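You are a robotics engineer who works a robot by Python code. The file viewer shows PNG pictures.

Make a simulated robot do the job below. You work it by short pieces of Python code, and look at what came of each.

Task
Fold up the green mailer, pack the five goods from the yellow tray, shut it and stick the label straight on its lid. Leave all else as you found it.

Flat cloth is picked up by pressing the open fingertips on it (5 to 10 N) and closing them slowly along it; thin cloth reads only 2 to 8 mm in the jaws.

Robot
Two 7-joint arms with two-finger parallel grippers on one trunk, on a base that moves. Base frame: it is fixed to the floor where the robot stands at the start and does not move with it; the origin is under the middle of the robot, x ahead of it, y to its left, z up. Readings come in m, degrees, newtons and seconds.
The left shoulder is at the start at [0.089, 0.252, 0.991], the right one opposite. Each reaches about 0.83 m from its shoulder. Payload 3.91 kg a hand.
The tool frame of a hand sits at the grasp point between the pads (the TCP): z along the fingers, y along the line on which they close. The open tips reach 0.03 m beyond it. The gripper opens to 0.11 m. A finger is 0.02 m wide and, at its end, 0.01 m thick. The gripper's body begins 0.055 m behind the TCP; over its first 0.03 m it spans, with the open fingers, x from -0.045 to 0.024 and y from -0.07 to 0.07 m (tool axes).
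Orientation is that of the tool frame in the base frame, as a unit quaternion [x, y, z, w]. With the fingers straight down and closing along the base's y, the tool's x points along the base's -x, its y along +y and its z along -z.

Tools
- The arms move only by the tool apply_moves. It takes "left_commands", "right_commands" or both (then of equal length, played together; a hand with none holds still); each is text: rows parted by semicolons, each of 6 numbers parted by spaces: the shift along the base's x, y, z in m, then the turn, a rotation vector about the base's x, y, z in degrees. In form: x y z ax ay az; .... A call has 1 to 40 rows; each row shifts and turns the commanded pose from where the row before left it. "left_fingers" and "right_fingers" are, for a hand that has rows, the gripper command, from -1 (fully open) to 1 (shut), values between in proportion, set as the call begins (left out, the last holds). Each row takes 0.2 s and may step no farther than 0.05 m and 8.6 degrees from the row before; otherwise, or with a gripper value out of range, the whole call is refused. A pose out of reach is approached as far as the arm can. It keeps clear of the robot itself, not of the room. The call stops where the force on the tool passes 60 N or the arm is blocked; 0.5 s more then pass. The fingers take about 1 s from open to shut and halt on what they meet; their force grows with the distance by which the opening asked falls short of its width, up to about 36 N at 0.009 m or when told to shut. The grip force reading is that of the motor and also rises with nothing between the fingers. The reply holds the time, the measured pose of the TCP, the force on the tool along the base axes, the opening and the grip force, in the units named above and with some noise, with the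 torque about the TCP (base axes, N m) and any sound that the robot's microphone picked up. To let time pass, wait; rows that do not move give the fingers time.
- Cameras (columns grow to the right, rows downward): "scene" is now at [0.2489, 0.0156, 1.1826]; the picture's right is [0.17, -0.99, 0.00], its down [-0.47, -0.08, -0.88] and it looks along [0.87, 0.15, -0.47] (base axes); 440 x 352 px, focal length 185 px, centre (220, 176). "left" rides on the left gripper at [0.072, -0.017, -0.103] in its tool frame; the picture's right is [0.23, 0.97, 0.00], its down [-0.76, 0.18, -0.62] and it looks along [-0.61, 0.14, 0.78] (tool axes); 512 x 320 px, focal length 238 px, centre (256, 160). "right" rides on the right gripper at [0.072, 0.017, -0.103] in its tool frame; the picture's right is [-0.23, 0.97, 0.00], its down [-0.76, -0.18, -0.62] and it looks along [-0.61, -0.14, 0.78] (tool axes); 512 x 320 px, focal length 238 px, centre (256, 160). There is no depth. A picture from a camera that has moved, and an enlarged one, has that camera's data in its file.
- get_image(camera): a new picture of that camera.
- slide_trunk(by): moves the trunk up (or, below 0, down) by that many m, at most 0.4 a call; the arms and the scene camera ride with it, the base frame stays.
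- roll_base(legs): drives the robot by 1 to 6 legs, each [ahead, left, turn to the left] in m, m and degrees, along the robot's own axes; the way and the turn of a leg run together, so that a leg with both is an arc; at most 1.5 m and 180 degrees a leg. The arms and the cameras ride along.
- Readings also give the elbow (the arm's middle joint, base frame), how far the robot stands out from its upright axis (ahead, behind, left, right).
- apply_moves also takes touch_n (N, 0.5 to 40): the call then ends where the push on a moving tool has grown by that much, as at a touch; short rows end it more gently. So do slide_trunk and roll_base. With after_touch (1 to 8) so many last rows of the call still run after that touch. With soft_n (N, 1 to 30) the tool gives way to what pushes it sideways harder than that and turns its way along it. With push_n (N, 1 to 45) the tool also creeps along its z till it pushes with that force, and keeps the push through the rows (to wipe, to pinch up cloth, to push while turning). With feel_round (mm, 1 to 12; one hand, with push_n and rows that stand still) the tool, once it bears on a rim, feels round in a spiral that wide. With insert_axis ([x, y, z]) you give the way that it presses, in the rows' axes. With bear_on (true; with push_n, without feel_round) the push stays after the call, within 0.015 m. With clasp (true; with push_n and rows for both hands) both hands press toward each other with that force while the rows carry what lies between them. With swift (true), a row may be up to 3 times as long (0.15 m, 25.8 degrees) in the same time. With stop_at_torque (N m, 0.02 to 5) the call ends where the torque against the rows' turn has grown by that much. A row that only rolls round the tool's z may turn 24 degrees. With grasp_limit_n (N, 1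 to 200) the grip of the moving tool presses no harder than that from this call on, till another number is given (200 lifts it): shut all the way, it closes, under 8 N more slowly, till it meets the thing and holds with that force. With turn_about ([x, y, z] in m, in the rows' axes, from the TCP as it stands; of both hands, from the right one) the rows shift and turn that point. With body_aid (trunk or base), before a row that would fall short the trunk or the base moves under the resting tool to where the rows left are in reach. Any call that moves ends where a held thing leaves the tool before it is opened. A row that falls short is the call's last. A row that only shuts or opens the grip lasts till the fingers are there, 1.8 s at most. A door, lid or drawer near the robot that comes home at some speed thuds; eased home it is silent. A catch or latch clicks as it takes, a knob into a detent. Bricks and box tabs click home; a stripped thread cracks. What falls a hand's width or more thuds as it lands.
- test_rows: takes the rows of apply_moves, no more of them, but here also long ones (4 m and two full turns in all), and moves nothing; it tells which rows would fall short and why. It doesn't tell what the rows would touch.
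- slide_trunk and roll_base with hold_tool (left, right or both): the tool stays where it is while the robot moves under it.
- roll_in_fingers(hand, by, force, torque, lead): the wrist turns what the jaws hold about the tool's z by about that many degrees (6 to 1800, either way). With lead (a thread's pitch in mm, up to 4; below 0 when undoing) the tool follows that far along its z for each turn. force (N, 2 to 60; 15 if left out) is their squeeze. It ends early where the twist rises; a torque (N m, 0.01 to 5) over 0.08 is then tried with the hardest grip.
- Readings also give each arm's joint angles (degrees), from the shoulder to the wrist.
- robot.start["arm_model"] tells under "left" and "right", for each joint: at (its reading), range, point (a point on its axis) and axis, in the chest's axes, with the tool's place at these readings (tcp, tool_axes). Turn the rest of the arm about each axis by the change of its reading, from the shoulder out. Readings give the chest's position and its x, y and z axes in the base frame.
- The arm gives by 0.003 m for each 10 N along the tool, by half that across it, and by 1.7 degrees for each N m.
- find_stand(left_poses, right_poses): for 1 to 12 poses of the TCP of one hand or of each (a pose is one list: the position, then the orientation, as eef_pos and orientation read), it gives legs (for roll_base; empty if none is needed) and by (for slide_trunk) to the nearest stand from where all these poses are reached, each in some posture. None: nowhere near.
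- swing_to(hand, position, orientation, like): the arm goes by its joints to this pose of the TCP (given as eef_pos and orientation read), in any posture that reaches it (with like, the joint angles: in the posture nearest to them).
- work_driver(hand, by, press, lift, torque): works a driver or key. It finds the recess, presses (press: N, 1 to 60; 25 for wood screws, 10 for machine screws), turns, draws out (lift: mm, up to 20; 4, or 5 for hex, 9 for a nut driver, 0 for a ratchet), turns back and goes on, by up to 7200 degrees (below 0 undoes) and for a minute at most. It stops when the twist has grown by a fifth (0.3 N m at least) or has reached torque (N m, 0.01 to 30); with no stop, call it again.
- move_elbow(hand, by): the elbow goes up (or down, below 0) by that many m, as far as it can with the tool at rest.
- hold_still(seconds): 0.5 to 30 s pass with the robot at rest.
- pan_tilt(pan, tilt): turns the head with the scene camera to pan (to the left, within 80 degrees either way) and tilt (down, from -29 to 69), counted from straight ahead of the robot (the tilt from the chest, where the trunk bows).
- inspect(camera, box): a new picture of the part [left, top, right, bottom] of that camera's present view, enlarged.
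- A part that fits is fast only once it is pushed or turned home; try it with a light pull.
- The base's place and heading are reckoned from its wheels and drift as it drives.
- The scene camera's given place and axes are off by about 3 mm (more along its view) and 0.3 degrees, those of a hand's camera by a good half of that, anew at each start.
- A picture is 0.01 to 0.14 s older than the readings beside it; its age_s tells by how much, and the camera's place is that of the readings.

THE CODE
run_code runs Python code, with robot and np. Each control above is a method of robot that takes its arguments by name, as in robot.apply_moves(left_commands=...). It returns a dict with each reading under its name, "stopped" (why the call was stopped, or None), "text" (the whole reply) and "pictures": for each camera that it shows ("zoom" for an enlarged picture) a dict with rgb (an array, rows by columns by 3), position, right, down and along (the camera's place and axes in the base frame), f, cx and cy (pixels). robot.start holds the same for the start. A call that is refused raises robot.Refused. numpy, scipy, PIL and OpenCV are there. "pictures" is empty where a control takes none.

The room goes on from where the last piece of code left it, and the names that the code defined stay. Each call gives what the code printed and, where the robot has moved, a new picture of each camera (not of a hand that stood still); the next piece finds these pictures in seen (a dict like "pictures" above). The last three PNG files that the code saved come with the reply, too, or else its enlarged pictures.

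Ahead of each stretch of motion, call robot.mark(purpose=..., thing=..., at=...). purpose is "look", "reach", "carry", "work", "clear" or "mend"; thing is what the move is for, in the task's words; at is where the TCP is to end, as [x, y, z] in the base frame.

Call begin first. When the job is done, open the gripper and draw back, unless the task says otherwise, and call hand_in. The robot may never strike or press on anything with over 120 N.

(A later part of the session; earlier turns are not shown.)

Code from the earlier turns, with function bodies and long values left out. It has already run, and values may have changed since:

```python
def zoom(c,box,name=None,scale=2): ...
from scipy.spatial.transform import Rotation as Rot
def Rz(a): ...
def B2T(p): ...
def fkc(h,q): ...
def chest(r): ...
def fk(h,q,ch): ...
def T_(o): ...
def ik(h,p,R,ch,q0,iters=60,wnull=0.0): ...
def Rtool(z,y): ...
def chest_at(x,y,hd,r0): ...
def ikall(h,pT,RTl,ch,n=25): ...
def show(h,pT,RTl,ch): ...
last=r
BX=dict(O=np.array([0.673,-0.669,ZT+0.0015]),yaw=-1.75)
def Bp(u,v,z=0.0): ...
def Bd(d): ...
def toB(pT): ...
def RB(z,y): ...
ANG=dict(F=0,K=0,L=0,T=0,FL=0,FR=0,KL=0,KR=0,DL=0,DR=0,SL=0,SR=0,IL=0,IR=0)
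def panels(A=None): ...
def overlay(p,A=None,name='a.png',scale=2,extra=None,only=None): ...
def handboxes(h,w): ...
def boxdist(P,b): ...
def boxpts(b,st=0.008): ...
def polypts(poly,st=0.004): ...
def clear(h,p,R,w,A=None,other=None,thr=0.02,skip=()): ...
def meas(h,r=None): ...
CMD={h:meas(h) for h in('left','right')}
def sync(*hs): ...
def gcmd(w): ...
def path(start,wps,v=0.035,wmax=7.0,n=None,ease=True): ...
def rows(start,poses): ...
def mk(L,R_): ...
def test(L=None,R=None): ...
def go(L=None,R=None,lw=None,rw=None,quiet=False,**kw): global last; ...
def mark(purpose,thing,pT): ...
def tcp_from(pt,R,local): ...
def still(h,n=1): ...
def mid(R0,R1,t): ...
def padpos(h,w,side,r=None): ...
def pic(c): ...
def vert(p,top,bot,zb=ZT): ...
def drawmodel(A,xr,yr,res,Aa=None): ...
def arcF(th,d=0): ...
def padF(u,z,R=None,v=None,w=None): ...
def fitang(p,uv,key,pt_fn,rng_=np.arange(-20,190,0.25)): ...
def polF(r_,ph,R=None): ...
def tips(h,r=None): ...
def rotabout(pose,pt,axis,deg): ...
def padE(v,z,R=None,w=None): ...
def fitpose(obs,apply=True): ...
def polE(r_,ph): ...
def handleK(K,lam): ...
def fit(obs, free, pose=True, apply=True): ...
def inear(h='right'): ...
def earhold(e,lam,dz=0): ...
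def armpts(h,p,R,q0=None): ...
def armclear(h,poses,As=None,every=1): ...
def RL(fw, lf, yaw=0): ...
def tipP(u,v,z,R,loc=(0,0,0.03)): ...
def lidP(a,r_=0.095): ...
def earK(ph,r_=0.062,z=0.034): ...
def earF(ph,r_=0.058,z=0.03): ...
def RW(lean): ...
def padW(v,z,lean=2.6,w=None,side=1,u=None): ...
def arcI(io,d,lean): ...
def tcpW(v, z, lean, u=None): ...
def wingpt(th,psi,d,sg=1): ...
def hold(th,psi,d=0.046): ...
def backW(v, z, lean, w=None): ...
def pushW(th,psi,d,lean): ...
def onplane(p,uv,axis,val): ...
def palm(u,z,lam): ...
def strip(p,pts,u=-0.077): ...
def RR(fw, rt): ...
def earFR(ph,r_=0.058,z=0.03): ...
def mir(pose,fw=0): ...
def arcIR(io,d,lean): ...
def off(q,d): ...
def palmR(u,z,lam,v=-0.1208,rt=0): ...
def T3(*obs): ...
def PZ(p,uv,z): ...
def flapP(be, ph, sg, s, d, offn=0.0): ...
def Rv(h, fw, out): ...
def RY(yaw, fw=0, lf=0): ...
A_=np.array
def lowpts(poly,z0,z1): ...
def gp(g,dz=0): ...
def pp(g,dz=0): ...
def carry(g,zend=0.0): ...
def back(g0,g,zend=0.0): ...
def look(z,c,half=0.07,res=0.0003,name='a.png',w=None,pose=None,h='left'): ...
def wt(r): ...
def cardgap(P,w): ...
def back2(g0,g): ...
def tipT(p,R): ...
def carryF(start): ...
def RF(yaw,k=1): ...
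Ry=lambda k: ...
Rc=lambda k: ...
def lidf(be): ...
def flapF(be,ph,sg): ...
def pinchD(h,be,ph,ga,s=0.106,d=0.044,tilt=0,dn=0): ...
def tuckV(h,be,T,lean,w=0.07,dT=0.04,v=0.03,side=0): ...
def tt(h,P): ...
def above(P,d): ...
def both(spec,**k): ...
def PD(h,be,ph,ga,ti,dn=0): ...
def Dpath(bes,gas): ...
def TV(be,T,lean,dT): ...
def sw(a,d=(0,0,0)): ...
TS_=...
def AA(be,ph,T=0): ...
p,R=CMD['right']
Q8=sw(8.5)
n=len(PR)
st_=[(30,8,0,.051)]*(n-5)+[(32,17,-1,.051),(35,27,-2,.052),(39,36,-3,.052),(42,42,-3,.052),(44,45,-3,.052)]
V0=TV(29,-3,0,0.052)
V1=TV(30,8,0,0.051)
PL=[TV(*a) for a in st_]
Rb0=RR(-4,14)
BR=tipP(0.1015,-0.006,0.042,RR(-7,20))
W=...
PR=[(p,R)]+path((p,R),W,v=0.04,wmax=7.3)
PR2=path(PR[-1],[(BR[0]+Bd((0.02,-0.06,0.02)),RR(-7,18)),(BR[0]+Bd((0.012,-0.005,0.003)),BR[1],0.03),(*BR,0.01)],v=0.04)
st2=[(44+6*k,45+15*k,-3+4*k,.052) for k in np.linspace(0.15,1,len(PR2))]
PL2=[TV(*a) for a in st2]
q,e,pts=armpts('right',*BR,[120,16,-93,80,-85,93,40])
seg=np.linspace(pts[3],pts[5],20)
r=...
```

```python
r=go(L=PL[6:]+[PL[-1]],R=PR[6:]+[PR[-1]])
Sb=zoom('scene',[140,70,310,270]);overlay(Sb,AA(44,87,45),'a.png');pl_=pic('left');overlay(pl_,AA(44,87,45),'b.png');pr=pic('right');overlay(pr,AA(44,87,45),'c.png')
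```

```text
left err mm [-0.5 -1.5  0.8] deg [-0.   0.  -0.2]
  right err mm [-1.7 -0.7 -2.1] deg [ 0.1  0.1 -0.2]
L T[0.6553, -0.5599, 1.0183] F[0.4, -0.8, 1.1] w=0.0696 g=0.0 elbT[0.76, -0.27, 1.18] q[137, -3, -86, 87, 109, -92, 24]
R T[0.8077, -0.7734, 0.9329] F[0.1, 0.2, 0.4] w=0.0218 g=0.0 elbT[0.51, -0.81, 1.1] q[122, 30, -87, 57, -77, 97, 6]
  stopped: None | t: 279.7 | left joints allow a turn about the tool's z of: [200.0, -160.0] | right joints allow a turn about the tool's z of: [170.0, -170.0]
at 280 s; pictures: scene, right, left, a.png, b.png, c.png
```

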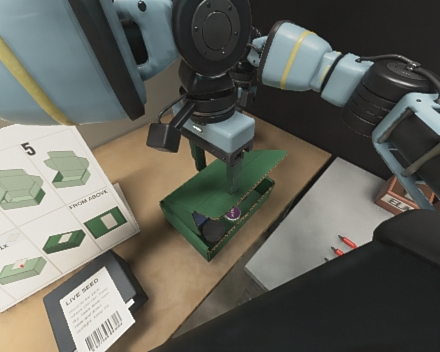

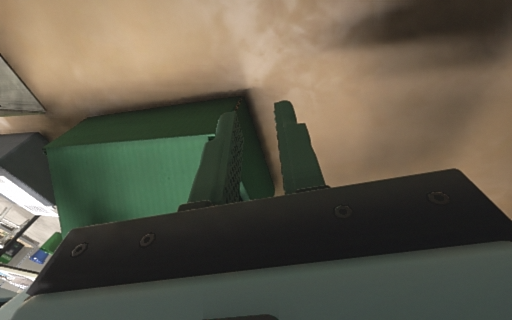

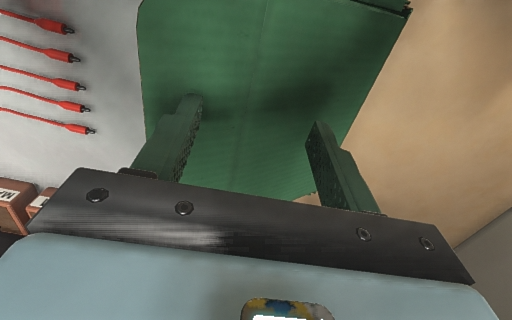

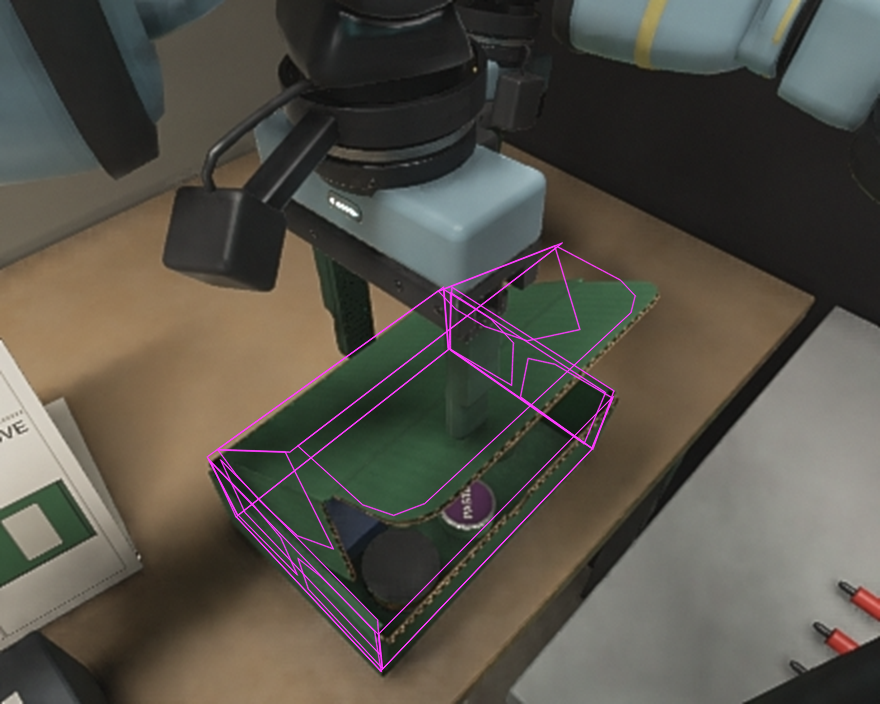

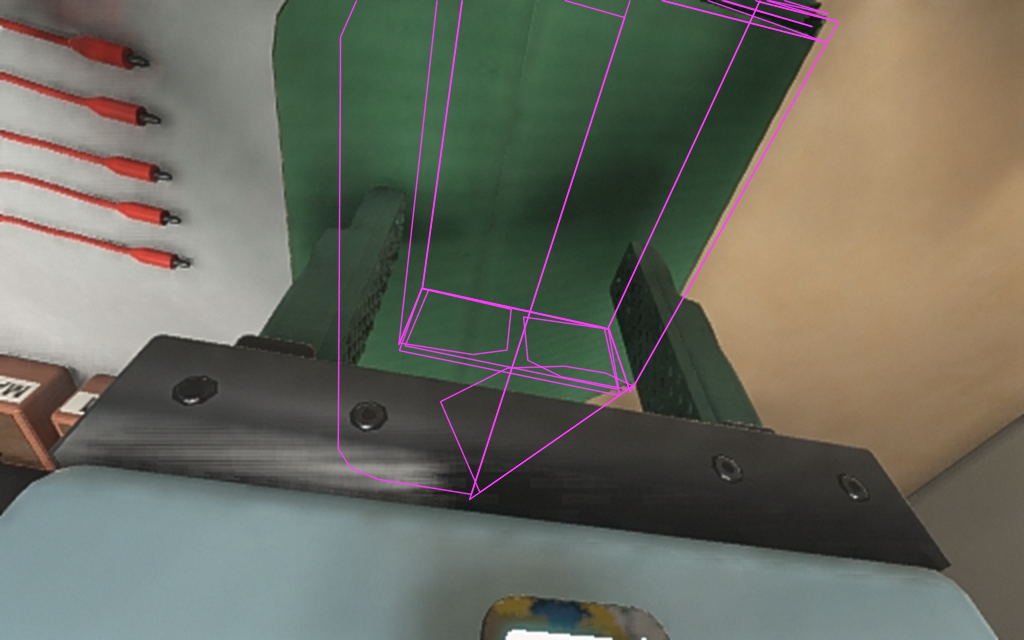

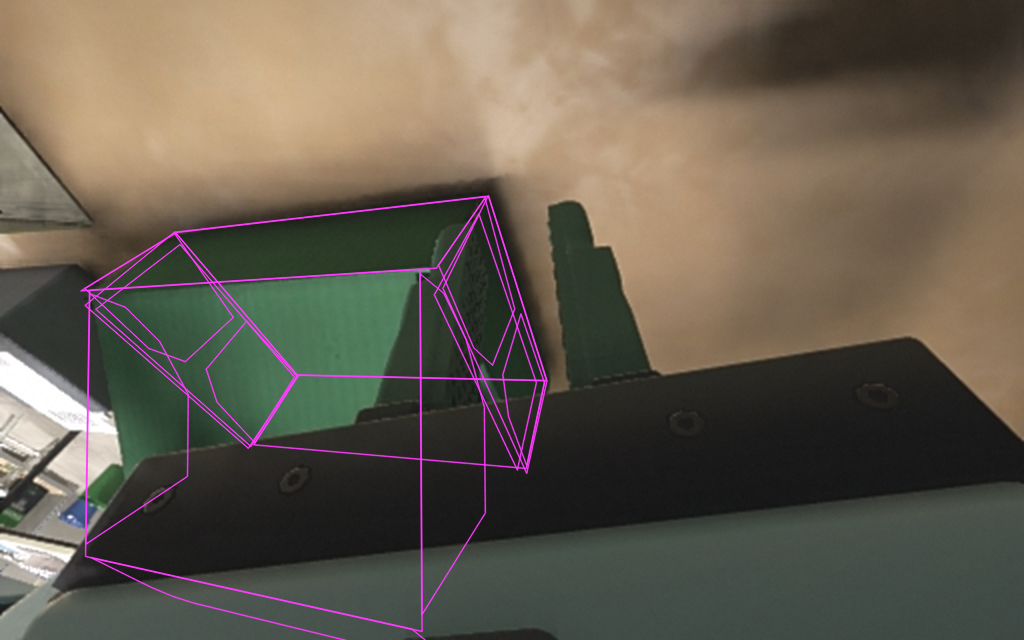

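```python
ANG.update(K=85,L=59,T=8)
fit([(Sb,(582/2,280/2),('L',1)),(Sb,(325/2,500/2),('L',2)),(Sb,(352/2,578/2),('DL',4)),(Sb,(385/2,641/2),('F',2)),(Sb,(618/2,398/2),('F',1)),(Sb,(384/2,674/2),(-0.0805,0.1235,0.0)),(Sb,(212/2,463/2),('K',2)),(Sb,(658/2,294/2),('T',3)),(Sb,(432/2,519/2),('T',4)),
     (pl_,(273/2,50/2),('T',4)),(pr,(489/2,196/2),(0.0805,-0.1235,0.0)),(pr,(175/2,233/2),(0.0805,0.1235,0.0))],['K','L','T','F','DL'])
overlay(Sb,None,'a.png');overlay(pl_,None,'b.png')
Pn=panels();print(np.round([toB(x) for x in Pn['L']],4));print(np.round([toB(x) for x in Pn['T']],4)[[3,4]],np.round([toB(x) for x in Pn['DR']],3))
pT,RT_=meas('left');print('front tip',np.round(toB(pT+RT_@A_([0,-0.04,0.025])),4))
print(B2T(last['left_contact_force']),B2T(last['left_ft_torque']))
```

```text
pose [ 0.685  -0.5996  1.5226] {'K': 85.5, 'L': 58.1, 'T': 3.8, 'F': 86.0, 'DL': 87.9} res mm [ 0.3  0.1 -0.5 -0.1  0.   0.1  0.6 -0.5 -0.5  0.6 -2.   2.5 -1.2 -0.8
 -2.4  3.5  5.4 -7.7 -1.6 -3.   1.9 -1.2 -0.3  0.5]
[[ 0.0858 -0.111   0.0748]
 [-0.039  -0.111   0.1668]
 [-0.039   0.111   0.1668]
 [ 0.0858  0.111   0.0748]]
[[-0.0954 -0.086   0.2029]
 [-0.0954  0.086   0.2029]] [[ 0.084 -0.111  0.076]
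 [ 0.067 -0.112  0.064]
 [ 0.036 -0.113  0.059]
 [-0.007 -0.113  0.065]
 [-0.054 -0.113  0.099]
 [-0.033 -0.111  0.163]]
front tip [-0.0699  0.0409  0.1954]
[ 0.38190642 -0.83913496  1.1       ] [-0.02418614  0.08194529  0.03      ]
at 280 s; pictures: a.png, b.png
```

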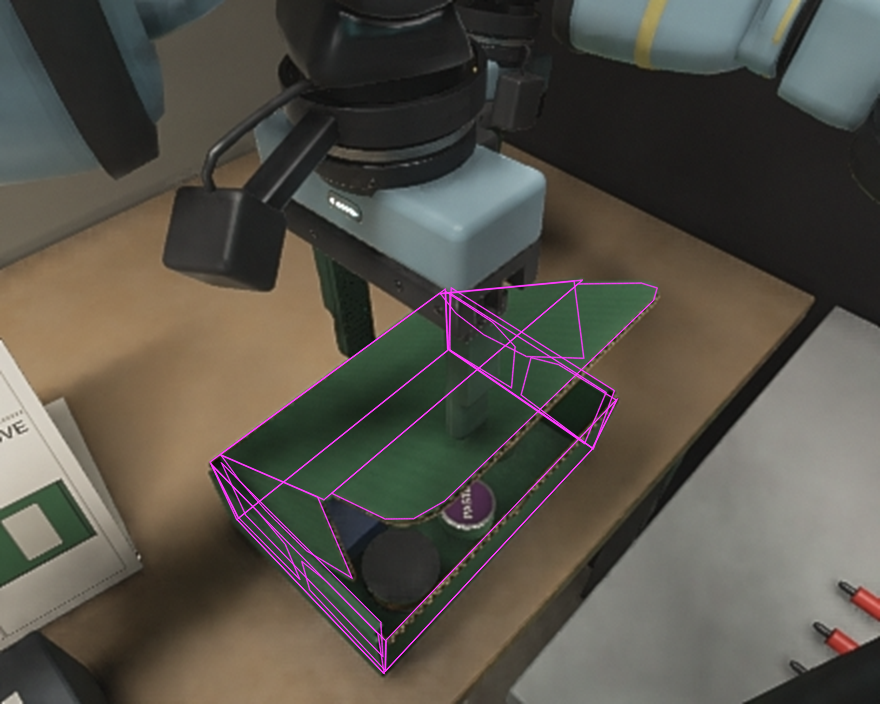

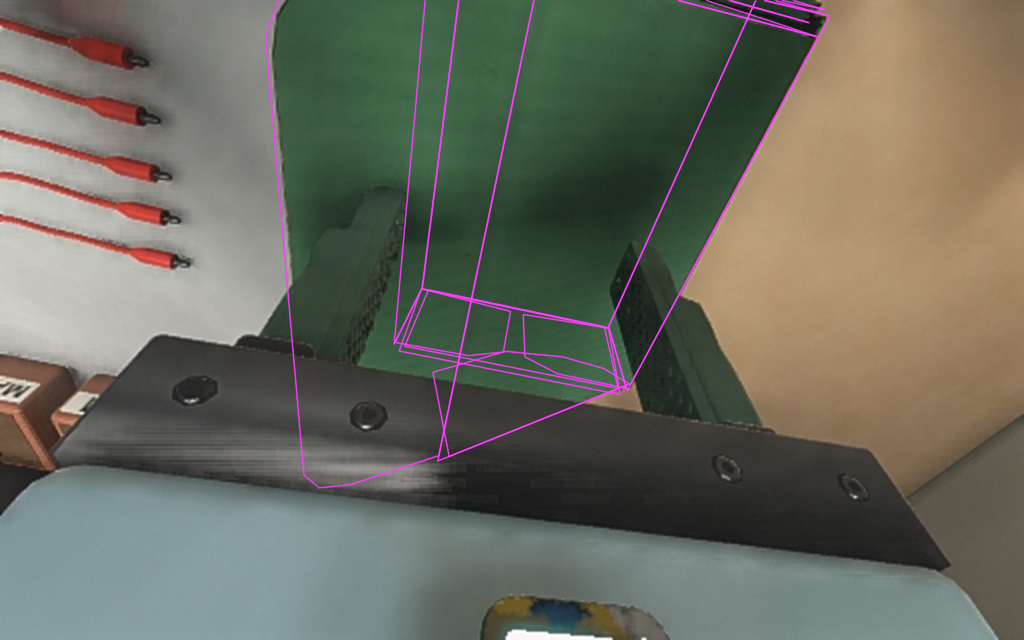

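```python
HU_L=0.0858
def AA(be,ph,T=0): return dict(K=85.5,L=be+4.5,DL=ph,DR=ph,T=T)
def pushT(be,T,dT,v,w,side,lean=0,gap=0.0):
    H,es,n=lidf(be);k=np.radians(T);C=H+0.155*es;et=es*np.cos(k)+n*np.sin(k);nt=-n*np.cos(k)+es*np.sin(k)
    R=Rz(BX['yaw'])@Rot.from_euler('YX',[-lean,-side],degrees=True).as_matrix()@Rtool((0,0,-1),(1,0,0))
    nl=R.T@Bd(nt);r_=0.003
    if w>0: c=A_([0,-(w/2+0.005),0.025]);hs=A_([0.007,0.002,0.002])
    else: c=A_([0,0,0.025]);hs=A_([0.007,0.007,0.002])
    sup=np.abs(nl)@hs+r_
    return (tcp_from(Bp(*(C+dT*et+(0.0014+sup+gap)*nt+A_([0,v,0]))),R,c),R)
def clampR(be,sc=0.112,ga=45,back=0.0,dd=0.0):
    H,es,n=lidf(be);g_=np.radians(ga);b=np.cos(g_)*A_([0,-1,0])+np.sin(g_)*es
    return tipP(*(H+sc*es+(0.031+dd)*n+A_([0,-0.1125,0])+(back-0.02)*b),RB(-b,n))
for be in(38,42,46):
    P_=clampR(be);q,e,pts=armpts('right',*P_);print(be,'e%.0f'%(e*1000),np.round(q).astype(int),np.round(pts[3],2),np.round(pts[5],2),clear('right',*P_,0.082,A=AA(be,87,0),thr=0.02),'|',clear('right',*P_,0.066,A=AA(be,87,100),thr=0.02))
q=None
for T in(0,25,50,75,100):
    P_=pushT(42,T,0.05,-0.068,0,28);q,e,pts=armpts('left',*P_,q);print(T,np.round(toB(P_[0]),3),np.round(q).astype(int),np.round(pts[5],2),clear('left',*P_,0,A=AA(42,87,T),other=(*clampR(42),0.066),thr=0.02))
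test(L=[pushT(42,0,0.05,-0.068,0.07,28)]+[pushT(42,T,0.05,-0.068,0,28) for T in(0,25,50,75,100)],R=[(Bp(0.05,-0.22,0.19),mid(CMD['right'][1],clampR(42)[1],0.5)),clampR(42,back=0.05),clampR(42)])
```

```text
38 e0 [104  71 -75 108 -49  55  71] [ 0.29 -0.9   1.06] [ 0.6  -0.86  1.06] L/f- 10, DR/f+ 9, IR/f+ 20 | L/f- 2, DR/f+ 1
42 e0 [101  73 -75 110 -47  52  65] [ 0.28 -0.9   1.05] [ 0.58 -0.86  1.04] L/f- 10, DR/f+ 9, SR/f+ 16, IR/f+ 13 | L/f- 2, DR/f+ 1, IR/f+ 17
46 e0 [ 98  75 -74 111 -45  48  59] [ 0.27 -0.9   1.05] [ 0.57 -0.86  1.03] FR/f+ 14, L/f- 10, DR/f+ 9, SR/f+ 9, IR/f+ 6 | FR/f+ 19, L/f- 2, DR/f+ 1, SR/f+ 14, IR/f+ 10
0 [-0.042 -0.056  0.258] [137  -6 -83  86  93 -72  29] [ 0.64 -0.57  1.23] T/f- 1
25 [-0.059 -0.056  0.242] [137  -7 -84  88  91 -70  33] [ 0.62 -0.57  1.21] T/f- 0
50 [-0.068 -0.056  0.22 ] [135  -7 -86  90  89 -68  35] [ 0.62 -0.57  1.19] T/f+ 1
75 [-0.068 -0.056  0.2  ] [134  -7 -88  91  87 -67  36] [ 0.62 -0.57  1.17] T/f+ 0
100 [-0.059 -0.056  0.181] [132  -6 -90  91  85 -65  36] [ 0.63 -0.57  1.15] T/f+ 0, hand/f+ 47
TEST 6 3 every row is in reach
at 280 s; pictures: scene
```

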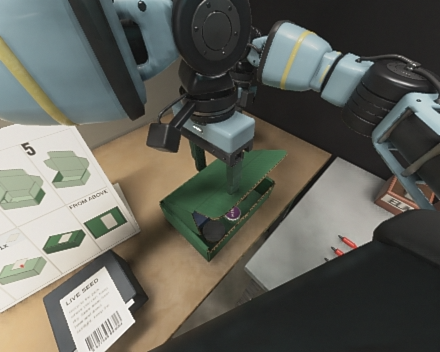

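```python
B0=41
Lp=pushT(B0,0,0.05,-0.072,0.07,28);C0=clampR(B0,back=0.05)
PR=path(CMD['right'],[(Bp(0.05,-0.205,0.17),mid(CMD['right'][1],C0[1],0.55)),(*C0,0.03)],v=0.04,wmax=7.3)
PL=path(CMD['left'],[(pushT(44,1,0.047,0.02,0.07,6)[0],mid(CMD['left'][1],Lp[1],0.25)),Lp],n=len(PR))
print(len(PR))
for i in range(len(PR)): print(i,clear('right',*PR[i],0.085,A=AA(41,87,0),thr=0.02,other=(*PL[i],0.07)),'/',clear('right',*PR[i],0.085,A=AA(54,87,4),thr=0.02),'| L',clear('left',*PL[i],0.07,A=AA(41,87,0),thr=0.01))
o=robot.test_rows(**mk(PL,PR));print(o['text'])
```

```text
13
0  /  | L T/F- -3
1  /  | L T/F- -3
2  /  | L T/f- -5
3  /  | L T/f- -5
4 wall/wrist 19 / wall/wrist 19 | L T/f- -5
5 wall/wrist 7 / wall/wrist 7 | L T/f- -4
6 wall/wrist -0 / wall/wrist -0 | L T/f- -2
7 wall/wrist -3 / wall/wrist -3 | L T/f- -2
8 wall/wrist -4 / wall/wrist -4 | L T/f- -1
9 wall/wrist 0 / wall/wrist 0 | L T/f- -0
10 wall/wrist 11 / wall/wrist 11 | L T/f- 0
11  /  | L T/f- 0
12 L/f- 19, DR/f- 19 /  | L T/f- 0
every row is in reach
at 280 s; pictures: scene
```

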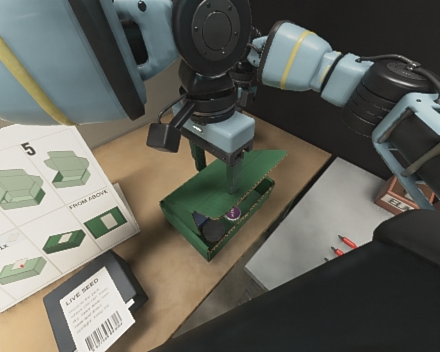

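```python
GA=50
C0=clampR(B0,ga=GA,back=0.042)
R0_=CMD['right'][1];Rm=mid(R0_,C0[1],0.55);Rm=Rot.from_rotvec(np.radians(7)*Bd((-1,0,0))).as_matrix()@Rm
PR=path(CMD['right'],[(Bp(0.045,-0.175,0.185),Rm),(*C0,0.03)],v=0.04,wmax=7.3)
PL=path(CMD['left'],[(pushT(44,1,0.047,0.02,0.07,6)[0],mid(CMD['left'][1],Lp[1],0.25)),Lp],n=len(PR))
print(len(PR))
for i in range(len(PR)): print(i,np.round((PR[i][0]-PR[i][1][:,2]*0.24)[1],3),clear('right',*PR[i],0.085,A=AA(41,87,0),thr=0.03,other=(*PL[i],0.07)),'/',clear('right',*PR[i],0.085,A=AA(54,87,4),thr=0.02))
o=robot.test_rows(**mk(PL,PR));print(o['text']);armclear('right',PR,As=[AA(41,87,0)]*len(PR),every=2)
print(clear('right',*clampR(B0,ga=GA),0.066,A=AA(B0,87,50),thr=0.03))
```

```text
13
0 -0.841  / 
1 -0.852  / 
2 -0.862  / 
3 -0.872  / 
4 -0.881  / 
5 -0.888  / 
6 -0.897  / 
7 -0.906  / 
8 -0.911  / 
9 -0.912  / 
10 -0.911 DR/f+ 26 / 
11 -0.908 L/f- 23, DR/f+ 16 / DR/f+ 17
12 -0.904 L/f- 14, T/f- 25, DR/f- 14 / DR/f+ 14
every row is in reach
   arm 0 e0 elb [ 0.5  -0.82  1.1 ] [122  33 -85  60 -75  97  11] {}
   arm 2 e0 elb [ 0.47 -0.85  1.1 ] [122  39 -83  68 -70  95  24] {}
   arm 4 e0 elb [ 0.43 -0.87  1.1 ] [122  46 -80  77 -66  91  37] {}
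   arm 6 e0 elb [ 0.39 -0.89  1.09] [120  55 -79  86 -62  84  49] {}
   arm 8 e0 elb [ 0.34 -0.9   1.08] [116  63 -77  95 -57  75  58] {}
   arm 10 e0 elb [ 0.3  -0.9   1.07] [112  71 -76 104 -53  65  65] {}
   arm 12 e0 elb [ 0.25 -0.9   1.07] [108  78 -77 112 -49  54  70] {}
FR/f+ 26, L/f- 2, T/F- 23, DR/f+ 1, SR/f+ 21, IR/f+ 18
at 280 s; pictures: scene
```

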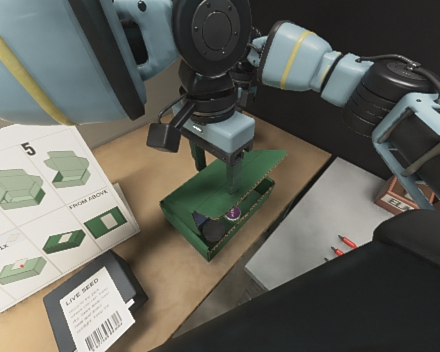

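```python
mark('mend','green mailer: hold the lid while its tuck flap is bent',clampR(B0,ga=GA)[0])
r=go(L=PL,R=PR,rw=0.085)
Sb=zoom('scene',[140,90,330,270]);overlay(Sb,AA(B0,87,0),'a.png');pl_=pic('left');overlay(pl_,AA(B0,87,0),'b.png');pr=pic('right');overlay(pr,AA(B0,87,0),'c.png')
```

```text
left err mm [ 1.5 -1.6  1.4] deg [ 0.2 -0.1 -0.4]
  right err mm [-3.   0.8 -0.4] deg [-0.1  0.2 -0.6]
L T[0.6864, -0.6614, 1.059] F[-0.5, 0.4, 0.4] w=0.0696 g=0.1 elbT[0.76, -0.28, 1.18] q[136, -4, -83, 80, 94, -72, 21]
R T[0.6487, -0.7457, 0.9687] F[0.8, 0.2, -0.6] w=0.0851 g=0.1 elbT[0.25, -0.9, 1.08] q[109, 79, -79, 113, -49, 53, 70]
  stopped: None | t: 282.8 | left joints allow a turn about the tool's z of: [190.0, -150.0] | right joints allow a turn about the tool's z of: [100.0, -240.0]
at 283 s; pictures: scene, right, left, a.png, b.png, c.png
```

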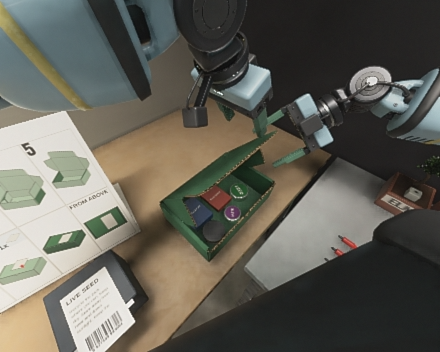

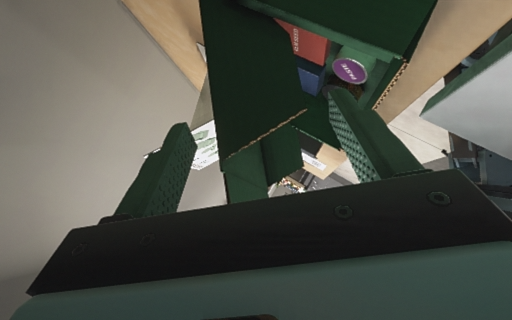

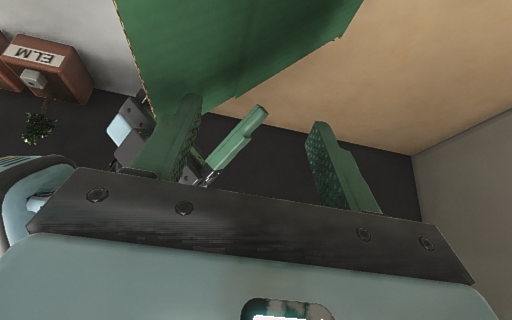

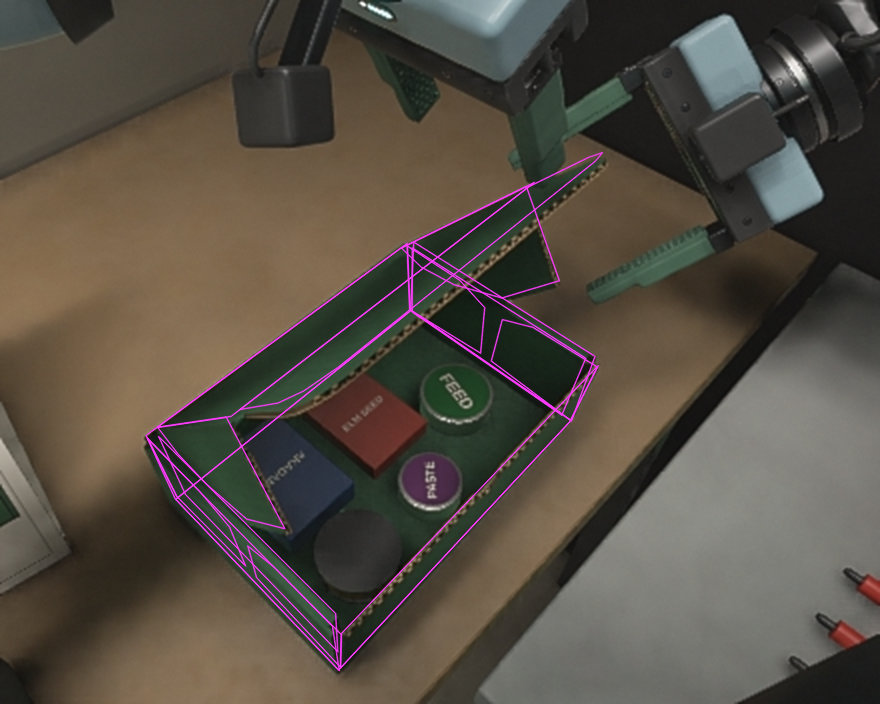

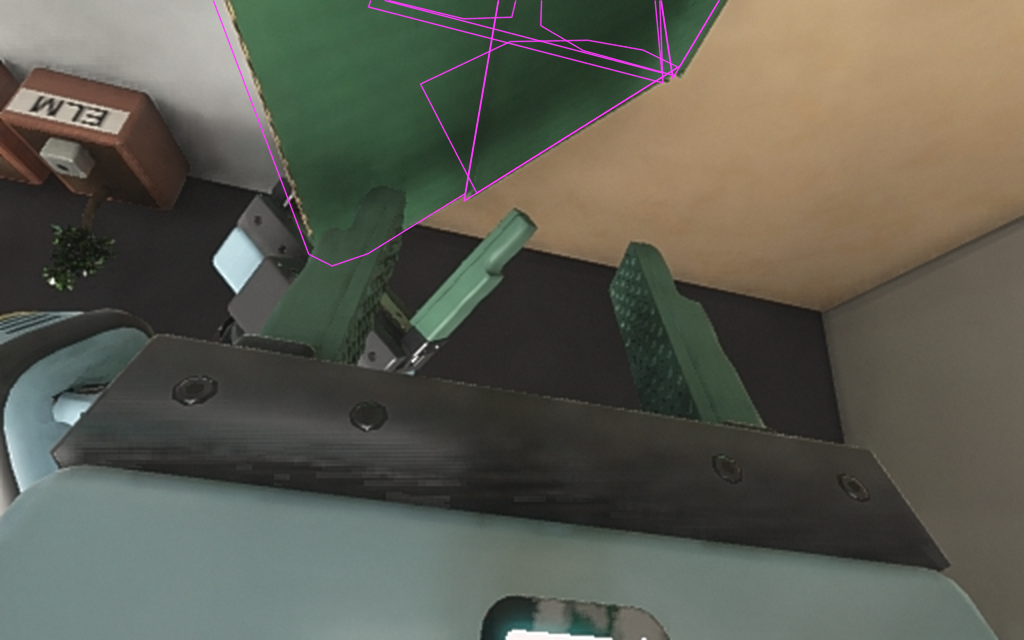

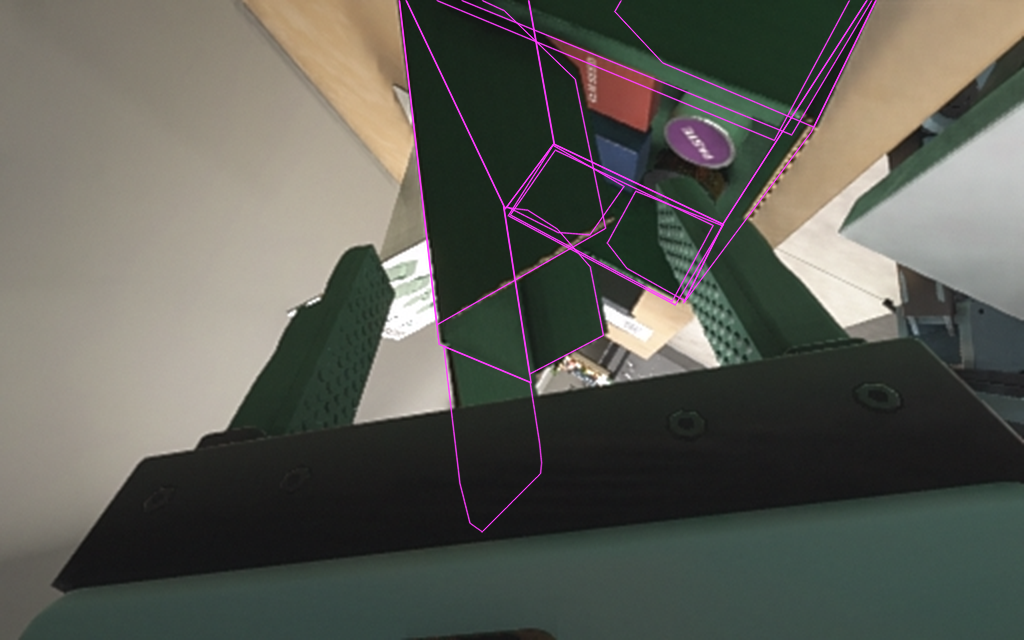

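```python
C1=off(clampR(B0+0.5,ga=GA,sc=0.111),(0.002,0,0))
r=go(R=path(CMD['right'],[(*C1,0.016)],n=3),quiet=True)
Lq=pushT(B0+0.5,1,0.05,-0.072,0,28,gap=0.002)
r=go(L=path(CMD['left'],[Lq],n=4,ease=False)+[Lq],R=still('right',5),lw=0,rw=0.058)
Sb=zoom('scene',[200,90,330,200]);overlay(Sb,AA(B0,87,0),'a.png');pr=pic('right');overlay(pr,AA(B0,87,0),'c.png')
```

```text
left err mm [ 1.8 -1.3  0.5] deg [ 0.1 -0.1 -0.1]
  right err mm [-0.8  1.3 -1.1] deg [-0.1 -0.  -0.4]
L T[0.6488, -0.6621, 1.0604] F[0.1, -0.0, 1.1] w=0.0000 g=27.8 elbT[0.75, -0.29, 1.18] q[137, -6, -83, 84, 93, -72, 28]
R T[0.6733, -0.7176, 0.942] F[0.1, -0.8, 1.0] w=0.0644 g=24.2 elbT[0.27, -0.9, 1.06] q[107, 74, -80, 114, -54, 48, 72]
  stopped: None | t: 285.3 | left joints allow a turn about the tool's z of: [200.0, -140.0] | right joints allow a turn about the tool's z of: [100.0, -250.0]
at 285 s; pictures: scene, right, left, a.png, c.png
```

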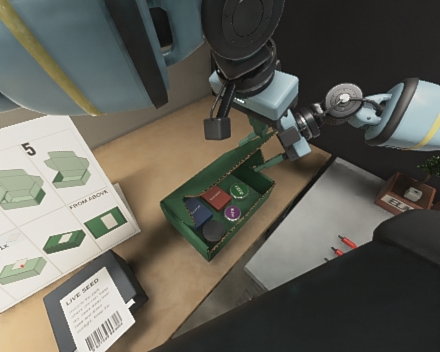

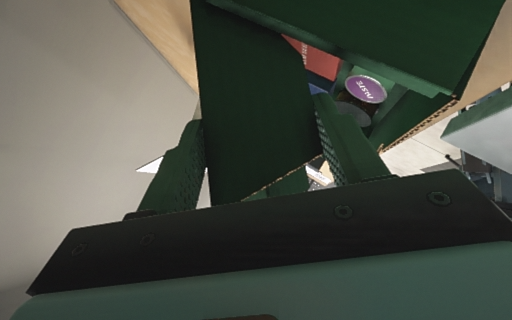

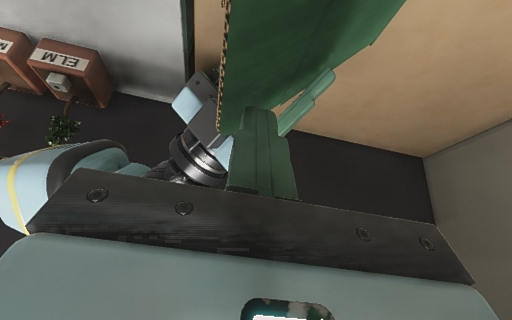

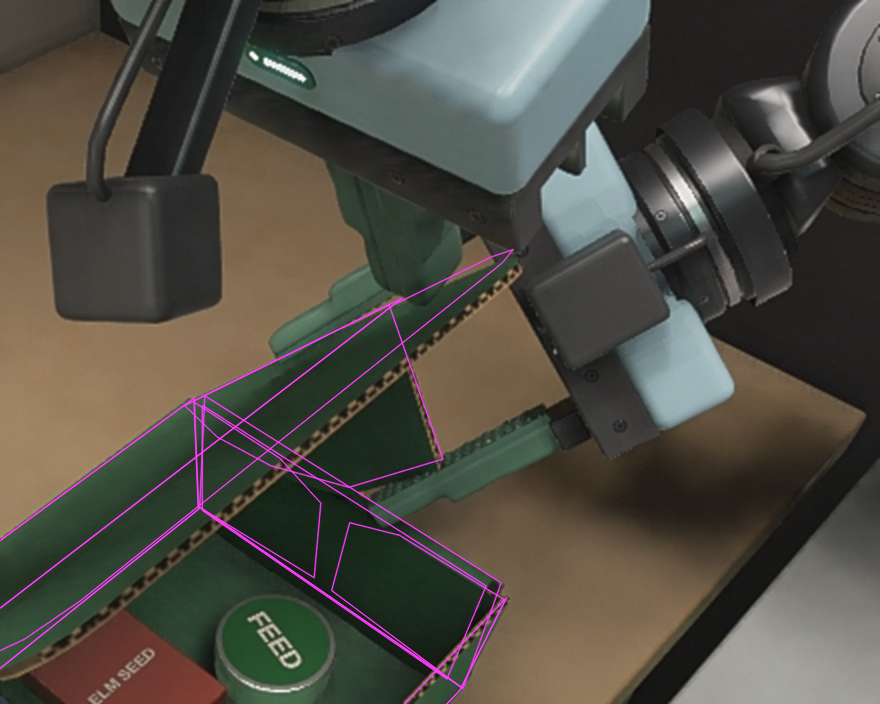

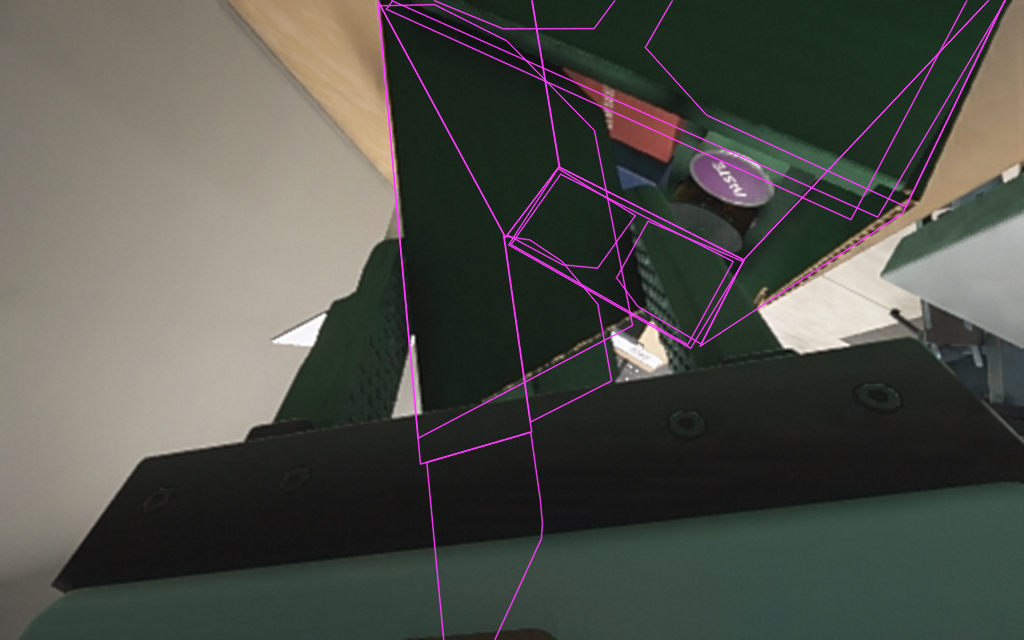

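```python
PL=[pushT(B0+0.5,T,0.049,-0.072,0,28) for T in(7,17,29,42,55)]
mark('work','green mailer: fold the tuck flap',pushT(B0+0.5,100,0.049,-0.072,0,28)[0])
r=go(L=PL)
Sb=zoom('scene',[140,90,330,270]);overlay(Sb,AA(B0+0.5,87,55),'a.png');pl_=pic('left');overlay(pl_,AA(B0+0.5,87,55),'b.png')
```

```text
left err mm [ 3.3 -1.5  2.3] deg [-0.2 -0.3 -0.1]
L T[0.6232, -0.663, 1.0199] F[3.1, -0.8, 6.1] w=0.0000 g=27.9 elbT[0.75, -0.29, 1.17] q[135, -8, -87, 89, 88, -68, 34]
R T[0.6723, -0.7177, 0.9397] F[-4.2, 0.3, 0.3] w=0.0644 g=23.7 elbT[0.27, -0.9, 1.06] q[106, 74, -80, 114, -53, 47, 71]
  stopped: None | t: 286.8 | left joints allow a turn about the tool's z of: [200.0, -140.0]
at 287 s; pictures: scene, left, a.png, b.png
```

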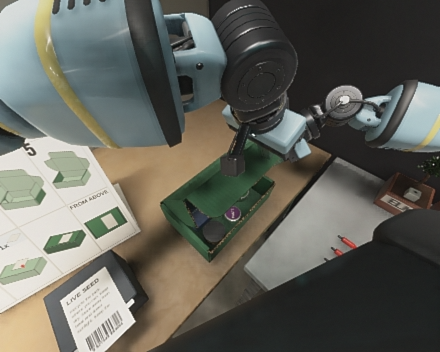

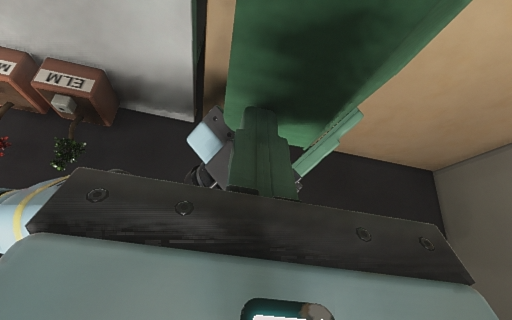

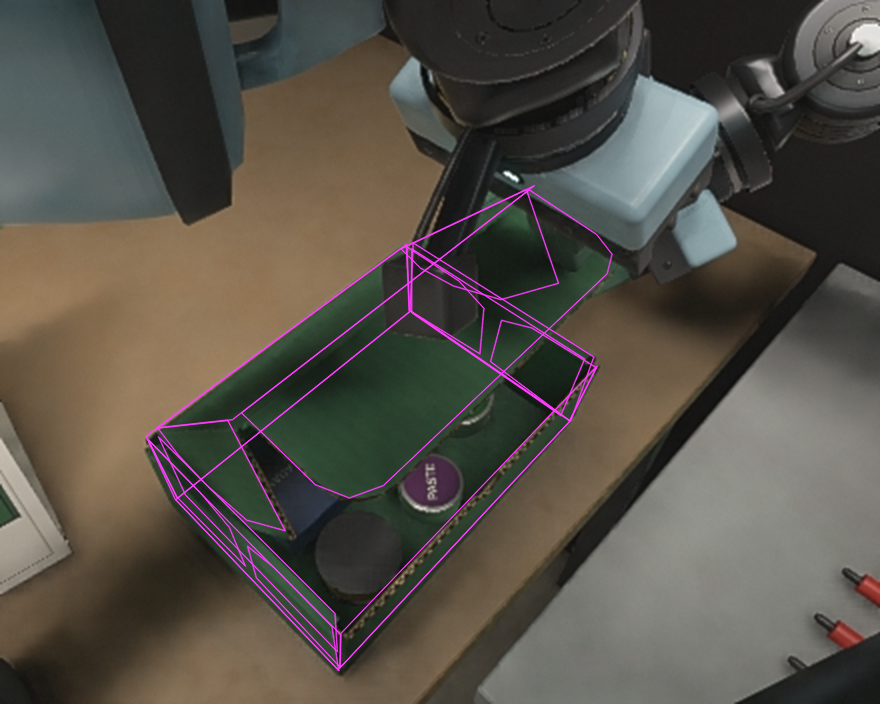

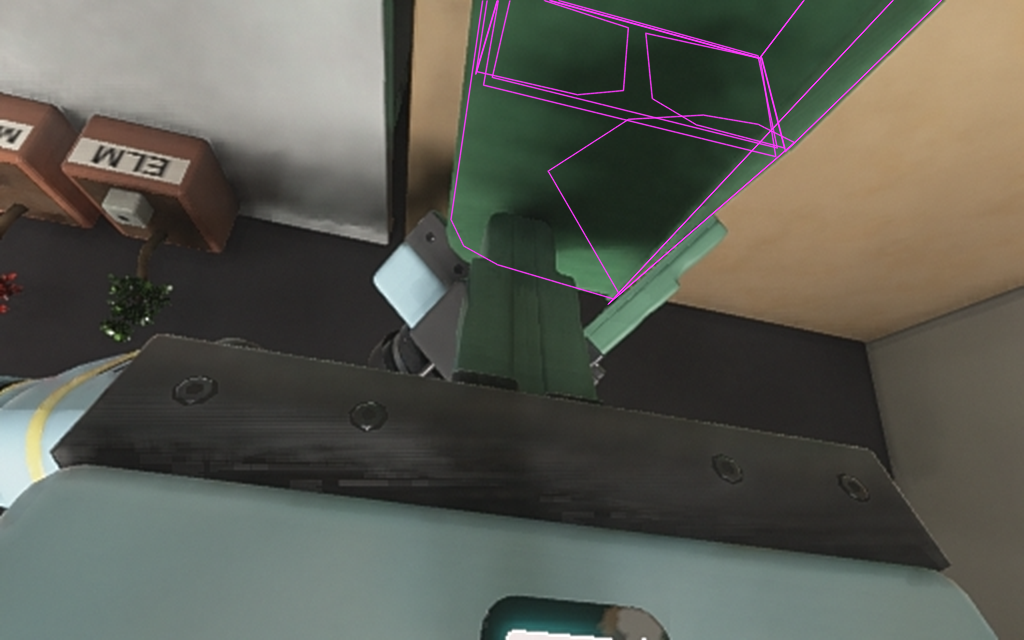

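```python
B1=42.5
PL=[off(pushT(B1,T,0.051,-0.072,0,28),(-0.001,0,0)) for T in(66,80,93,103)]
r=go(L=PL+[PL[-1]])
Sb=zoom('scene',[140,90,330,270]);overlay(Sb,AA(B1,87,102),'a.png');pl_=pic('left');overlay(pl_,AA(B1,87,102),'b.png');pr=pic('right');overlay(pr,AA(B1,87,102),'c.png')
```

```text
left err mm [ 0.6 -1.3  0.1] deg [-0.1 -0.1 -0.3]
L T[0.6277, -0.6627, 0.9766] F[-1.4, 0.2, 4.0] w=0.0000 g=28.8 elbT[0.75, -0.29, 1.15] q[131, -7, -90, 90, 84, -65, 35]
R T[0.6731, -0.7181, 0.9419] F[0.5, -0.4, 0.5] w=0.0644 g=24.0 elbT[0.28, -0.9, 1.07] q[106, 74, -80, 113, -53, 48, 71]
  stopped: None | t: 288.3 | left joints allow a turn about the tool's z of: [200.0, -140.0]
at 288 s; pictures: scene, left, a.png, b.png, c.png
```

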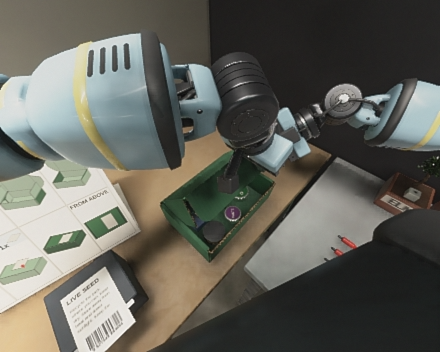

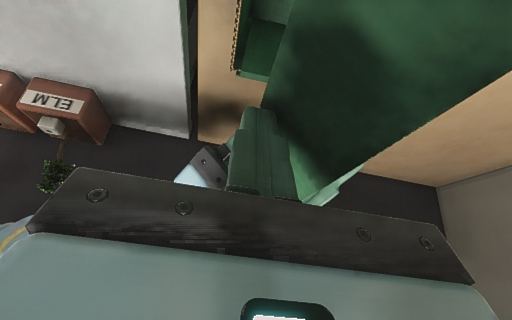

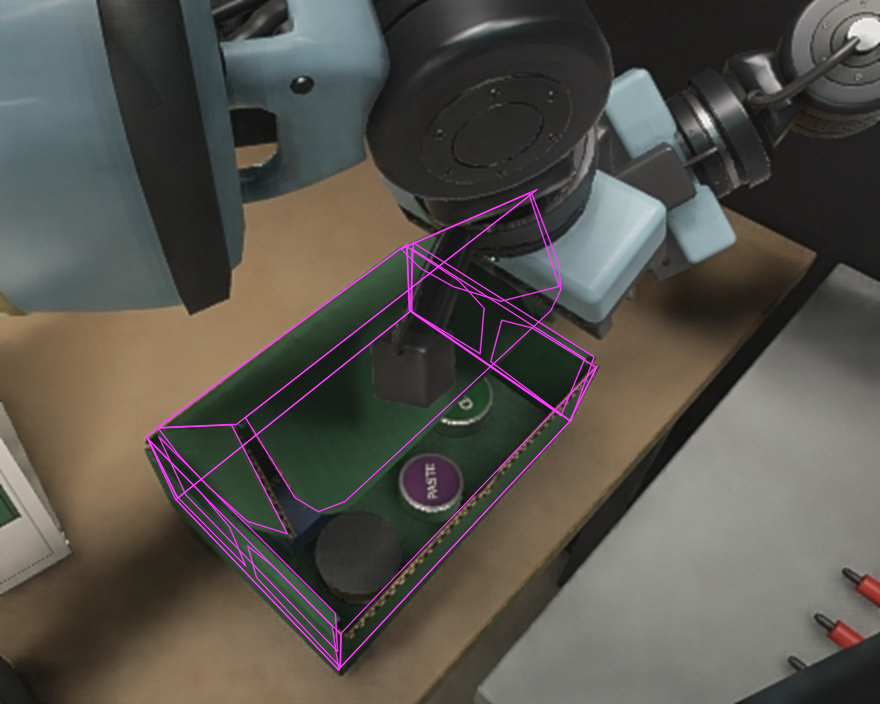

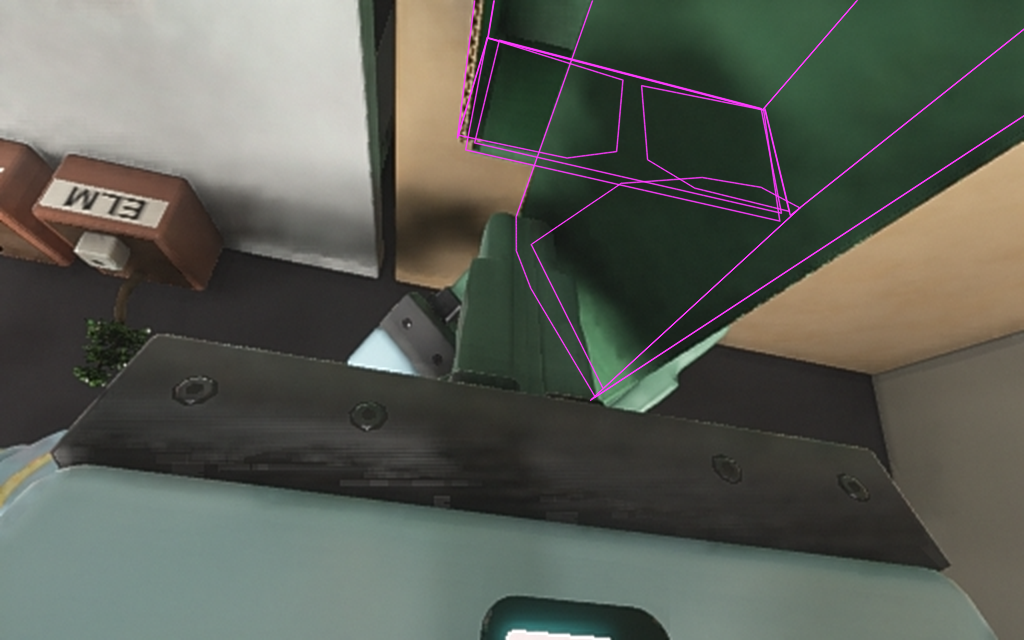

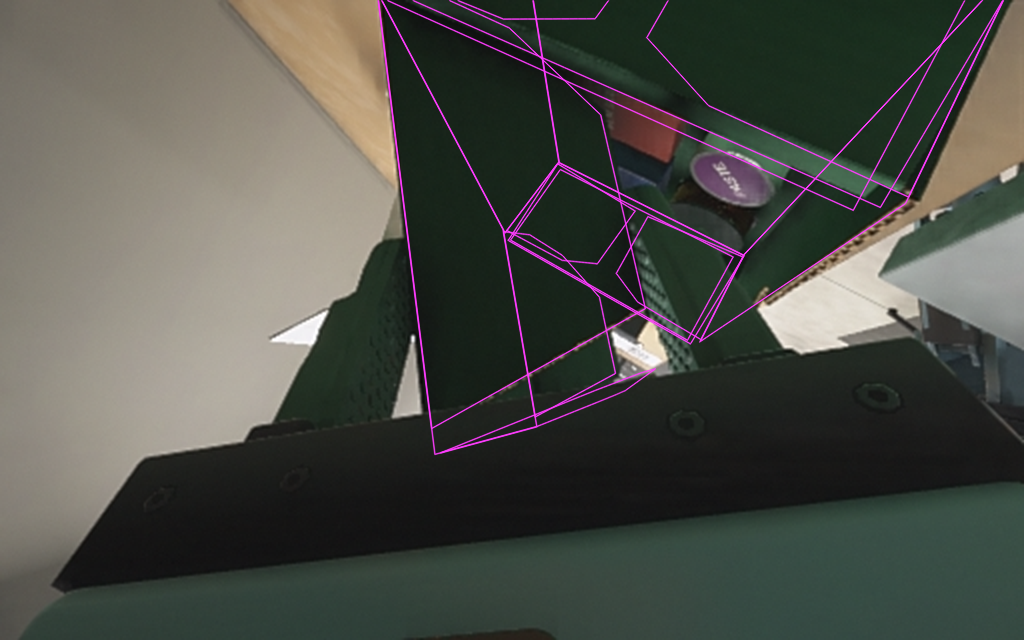

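```python
vT=0.03
PA=[off(pushT(B1,T,0.051,-0.072,0,28),(-0.001,0,0)) for T in(90,72,54,38)]
Vh=TV(42,40,0,0.05);Vs=TV(42,61,0,0.05)
PB=path(PA[-1],[(0.5*(PA[-1][0]+Vh[0])+A_([0,0,0.008]),mid(PA[-1][1],Vh[1],0.5)),(*Vh,0.03)],v=0.03)+[TV(42,52,0,0.05),Vs]
for i,q in enumerate(PB): print(i,np.round(toB(q[0]),3),clear('left',*q,min(0.07,0.022*(i+2)),A=AA(42,87,50),thr=0.02,other=(*meas('right'),0.065)))
o=robot.test_rows(**mk(PA+PB,None));print(o['text'])
if 'every row' in o['text']:
    mark('reach','green mailer: tuck flap',Vs[0])
    r=go(L=PA,quiet=True)
    Sb=zoom('scene',[140,90,330,270]);overlay(Sb,AA(42,87,50),'c.png')
    r=go(L=PB,lw=0.07)
    Sb=zoom('scene',[140,90,330,270]);overlay(Sb,AA(42,87,60),'a.png');pl_=pic('left');overlay(pl_,AA(42,87,60),'b.png')
```

```text
0 [-0.061 -0.044  0.235] L/f+ 17, T/f+ 14
1 [-0.052 -0.025  0.237] L/f+ 16, T/f+ 16
2 [-0.043 -0.005  0.237] L/f+ 19, T/f- 18
3 [-0.034  0.014  0.234] T/f- 15
4 [-0.026  0.03   0.229] T/f- 11
5 [-0.028  0.03   0.219] L/f+ 18, T/f- 1
6 [-0.028  0.03   0.211] L/f+ 12, T/f- -5
every row is in reach
  left err mm [ 0.9 -0.5 -0.1] deg [-0.1  0.1 -0.4]
L T[0.6569, -0.5708, 1.0109] F[0.9, -0.7, 2.1] w=0.0700 g=0.0 elbT[0.75, -0.28, 1.18] q[138, -5, -88, 85, 106, -92, 25]
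R T[0.674, -0.718, 0.943] F[0.7, 0.7, -0.6] w=0.0644 g=23.8 elbT[0.28, -0.9, 1.06] q[107, 74, -80, 114, -54, 48, 72]
  stopped: None | t: 291.2 | left joints allow a turn about the tool's z of: [200.0, -160.0]
at 291 s; pictures: scene, left, c.png, a.png, b.png
```

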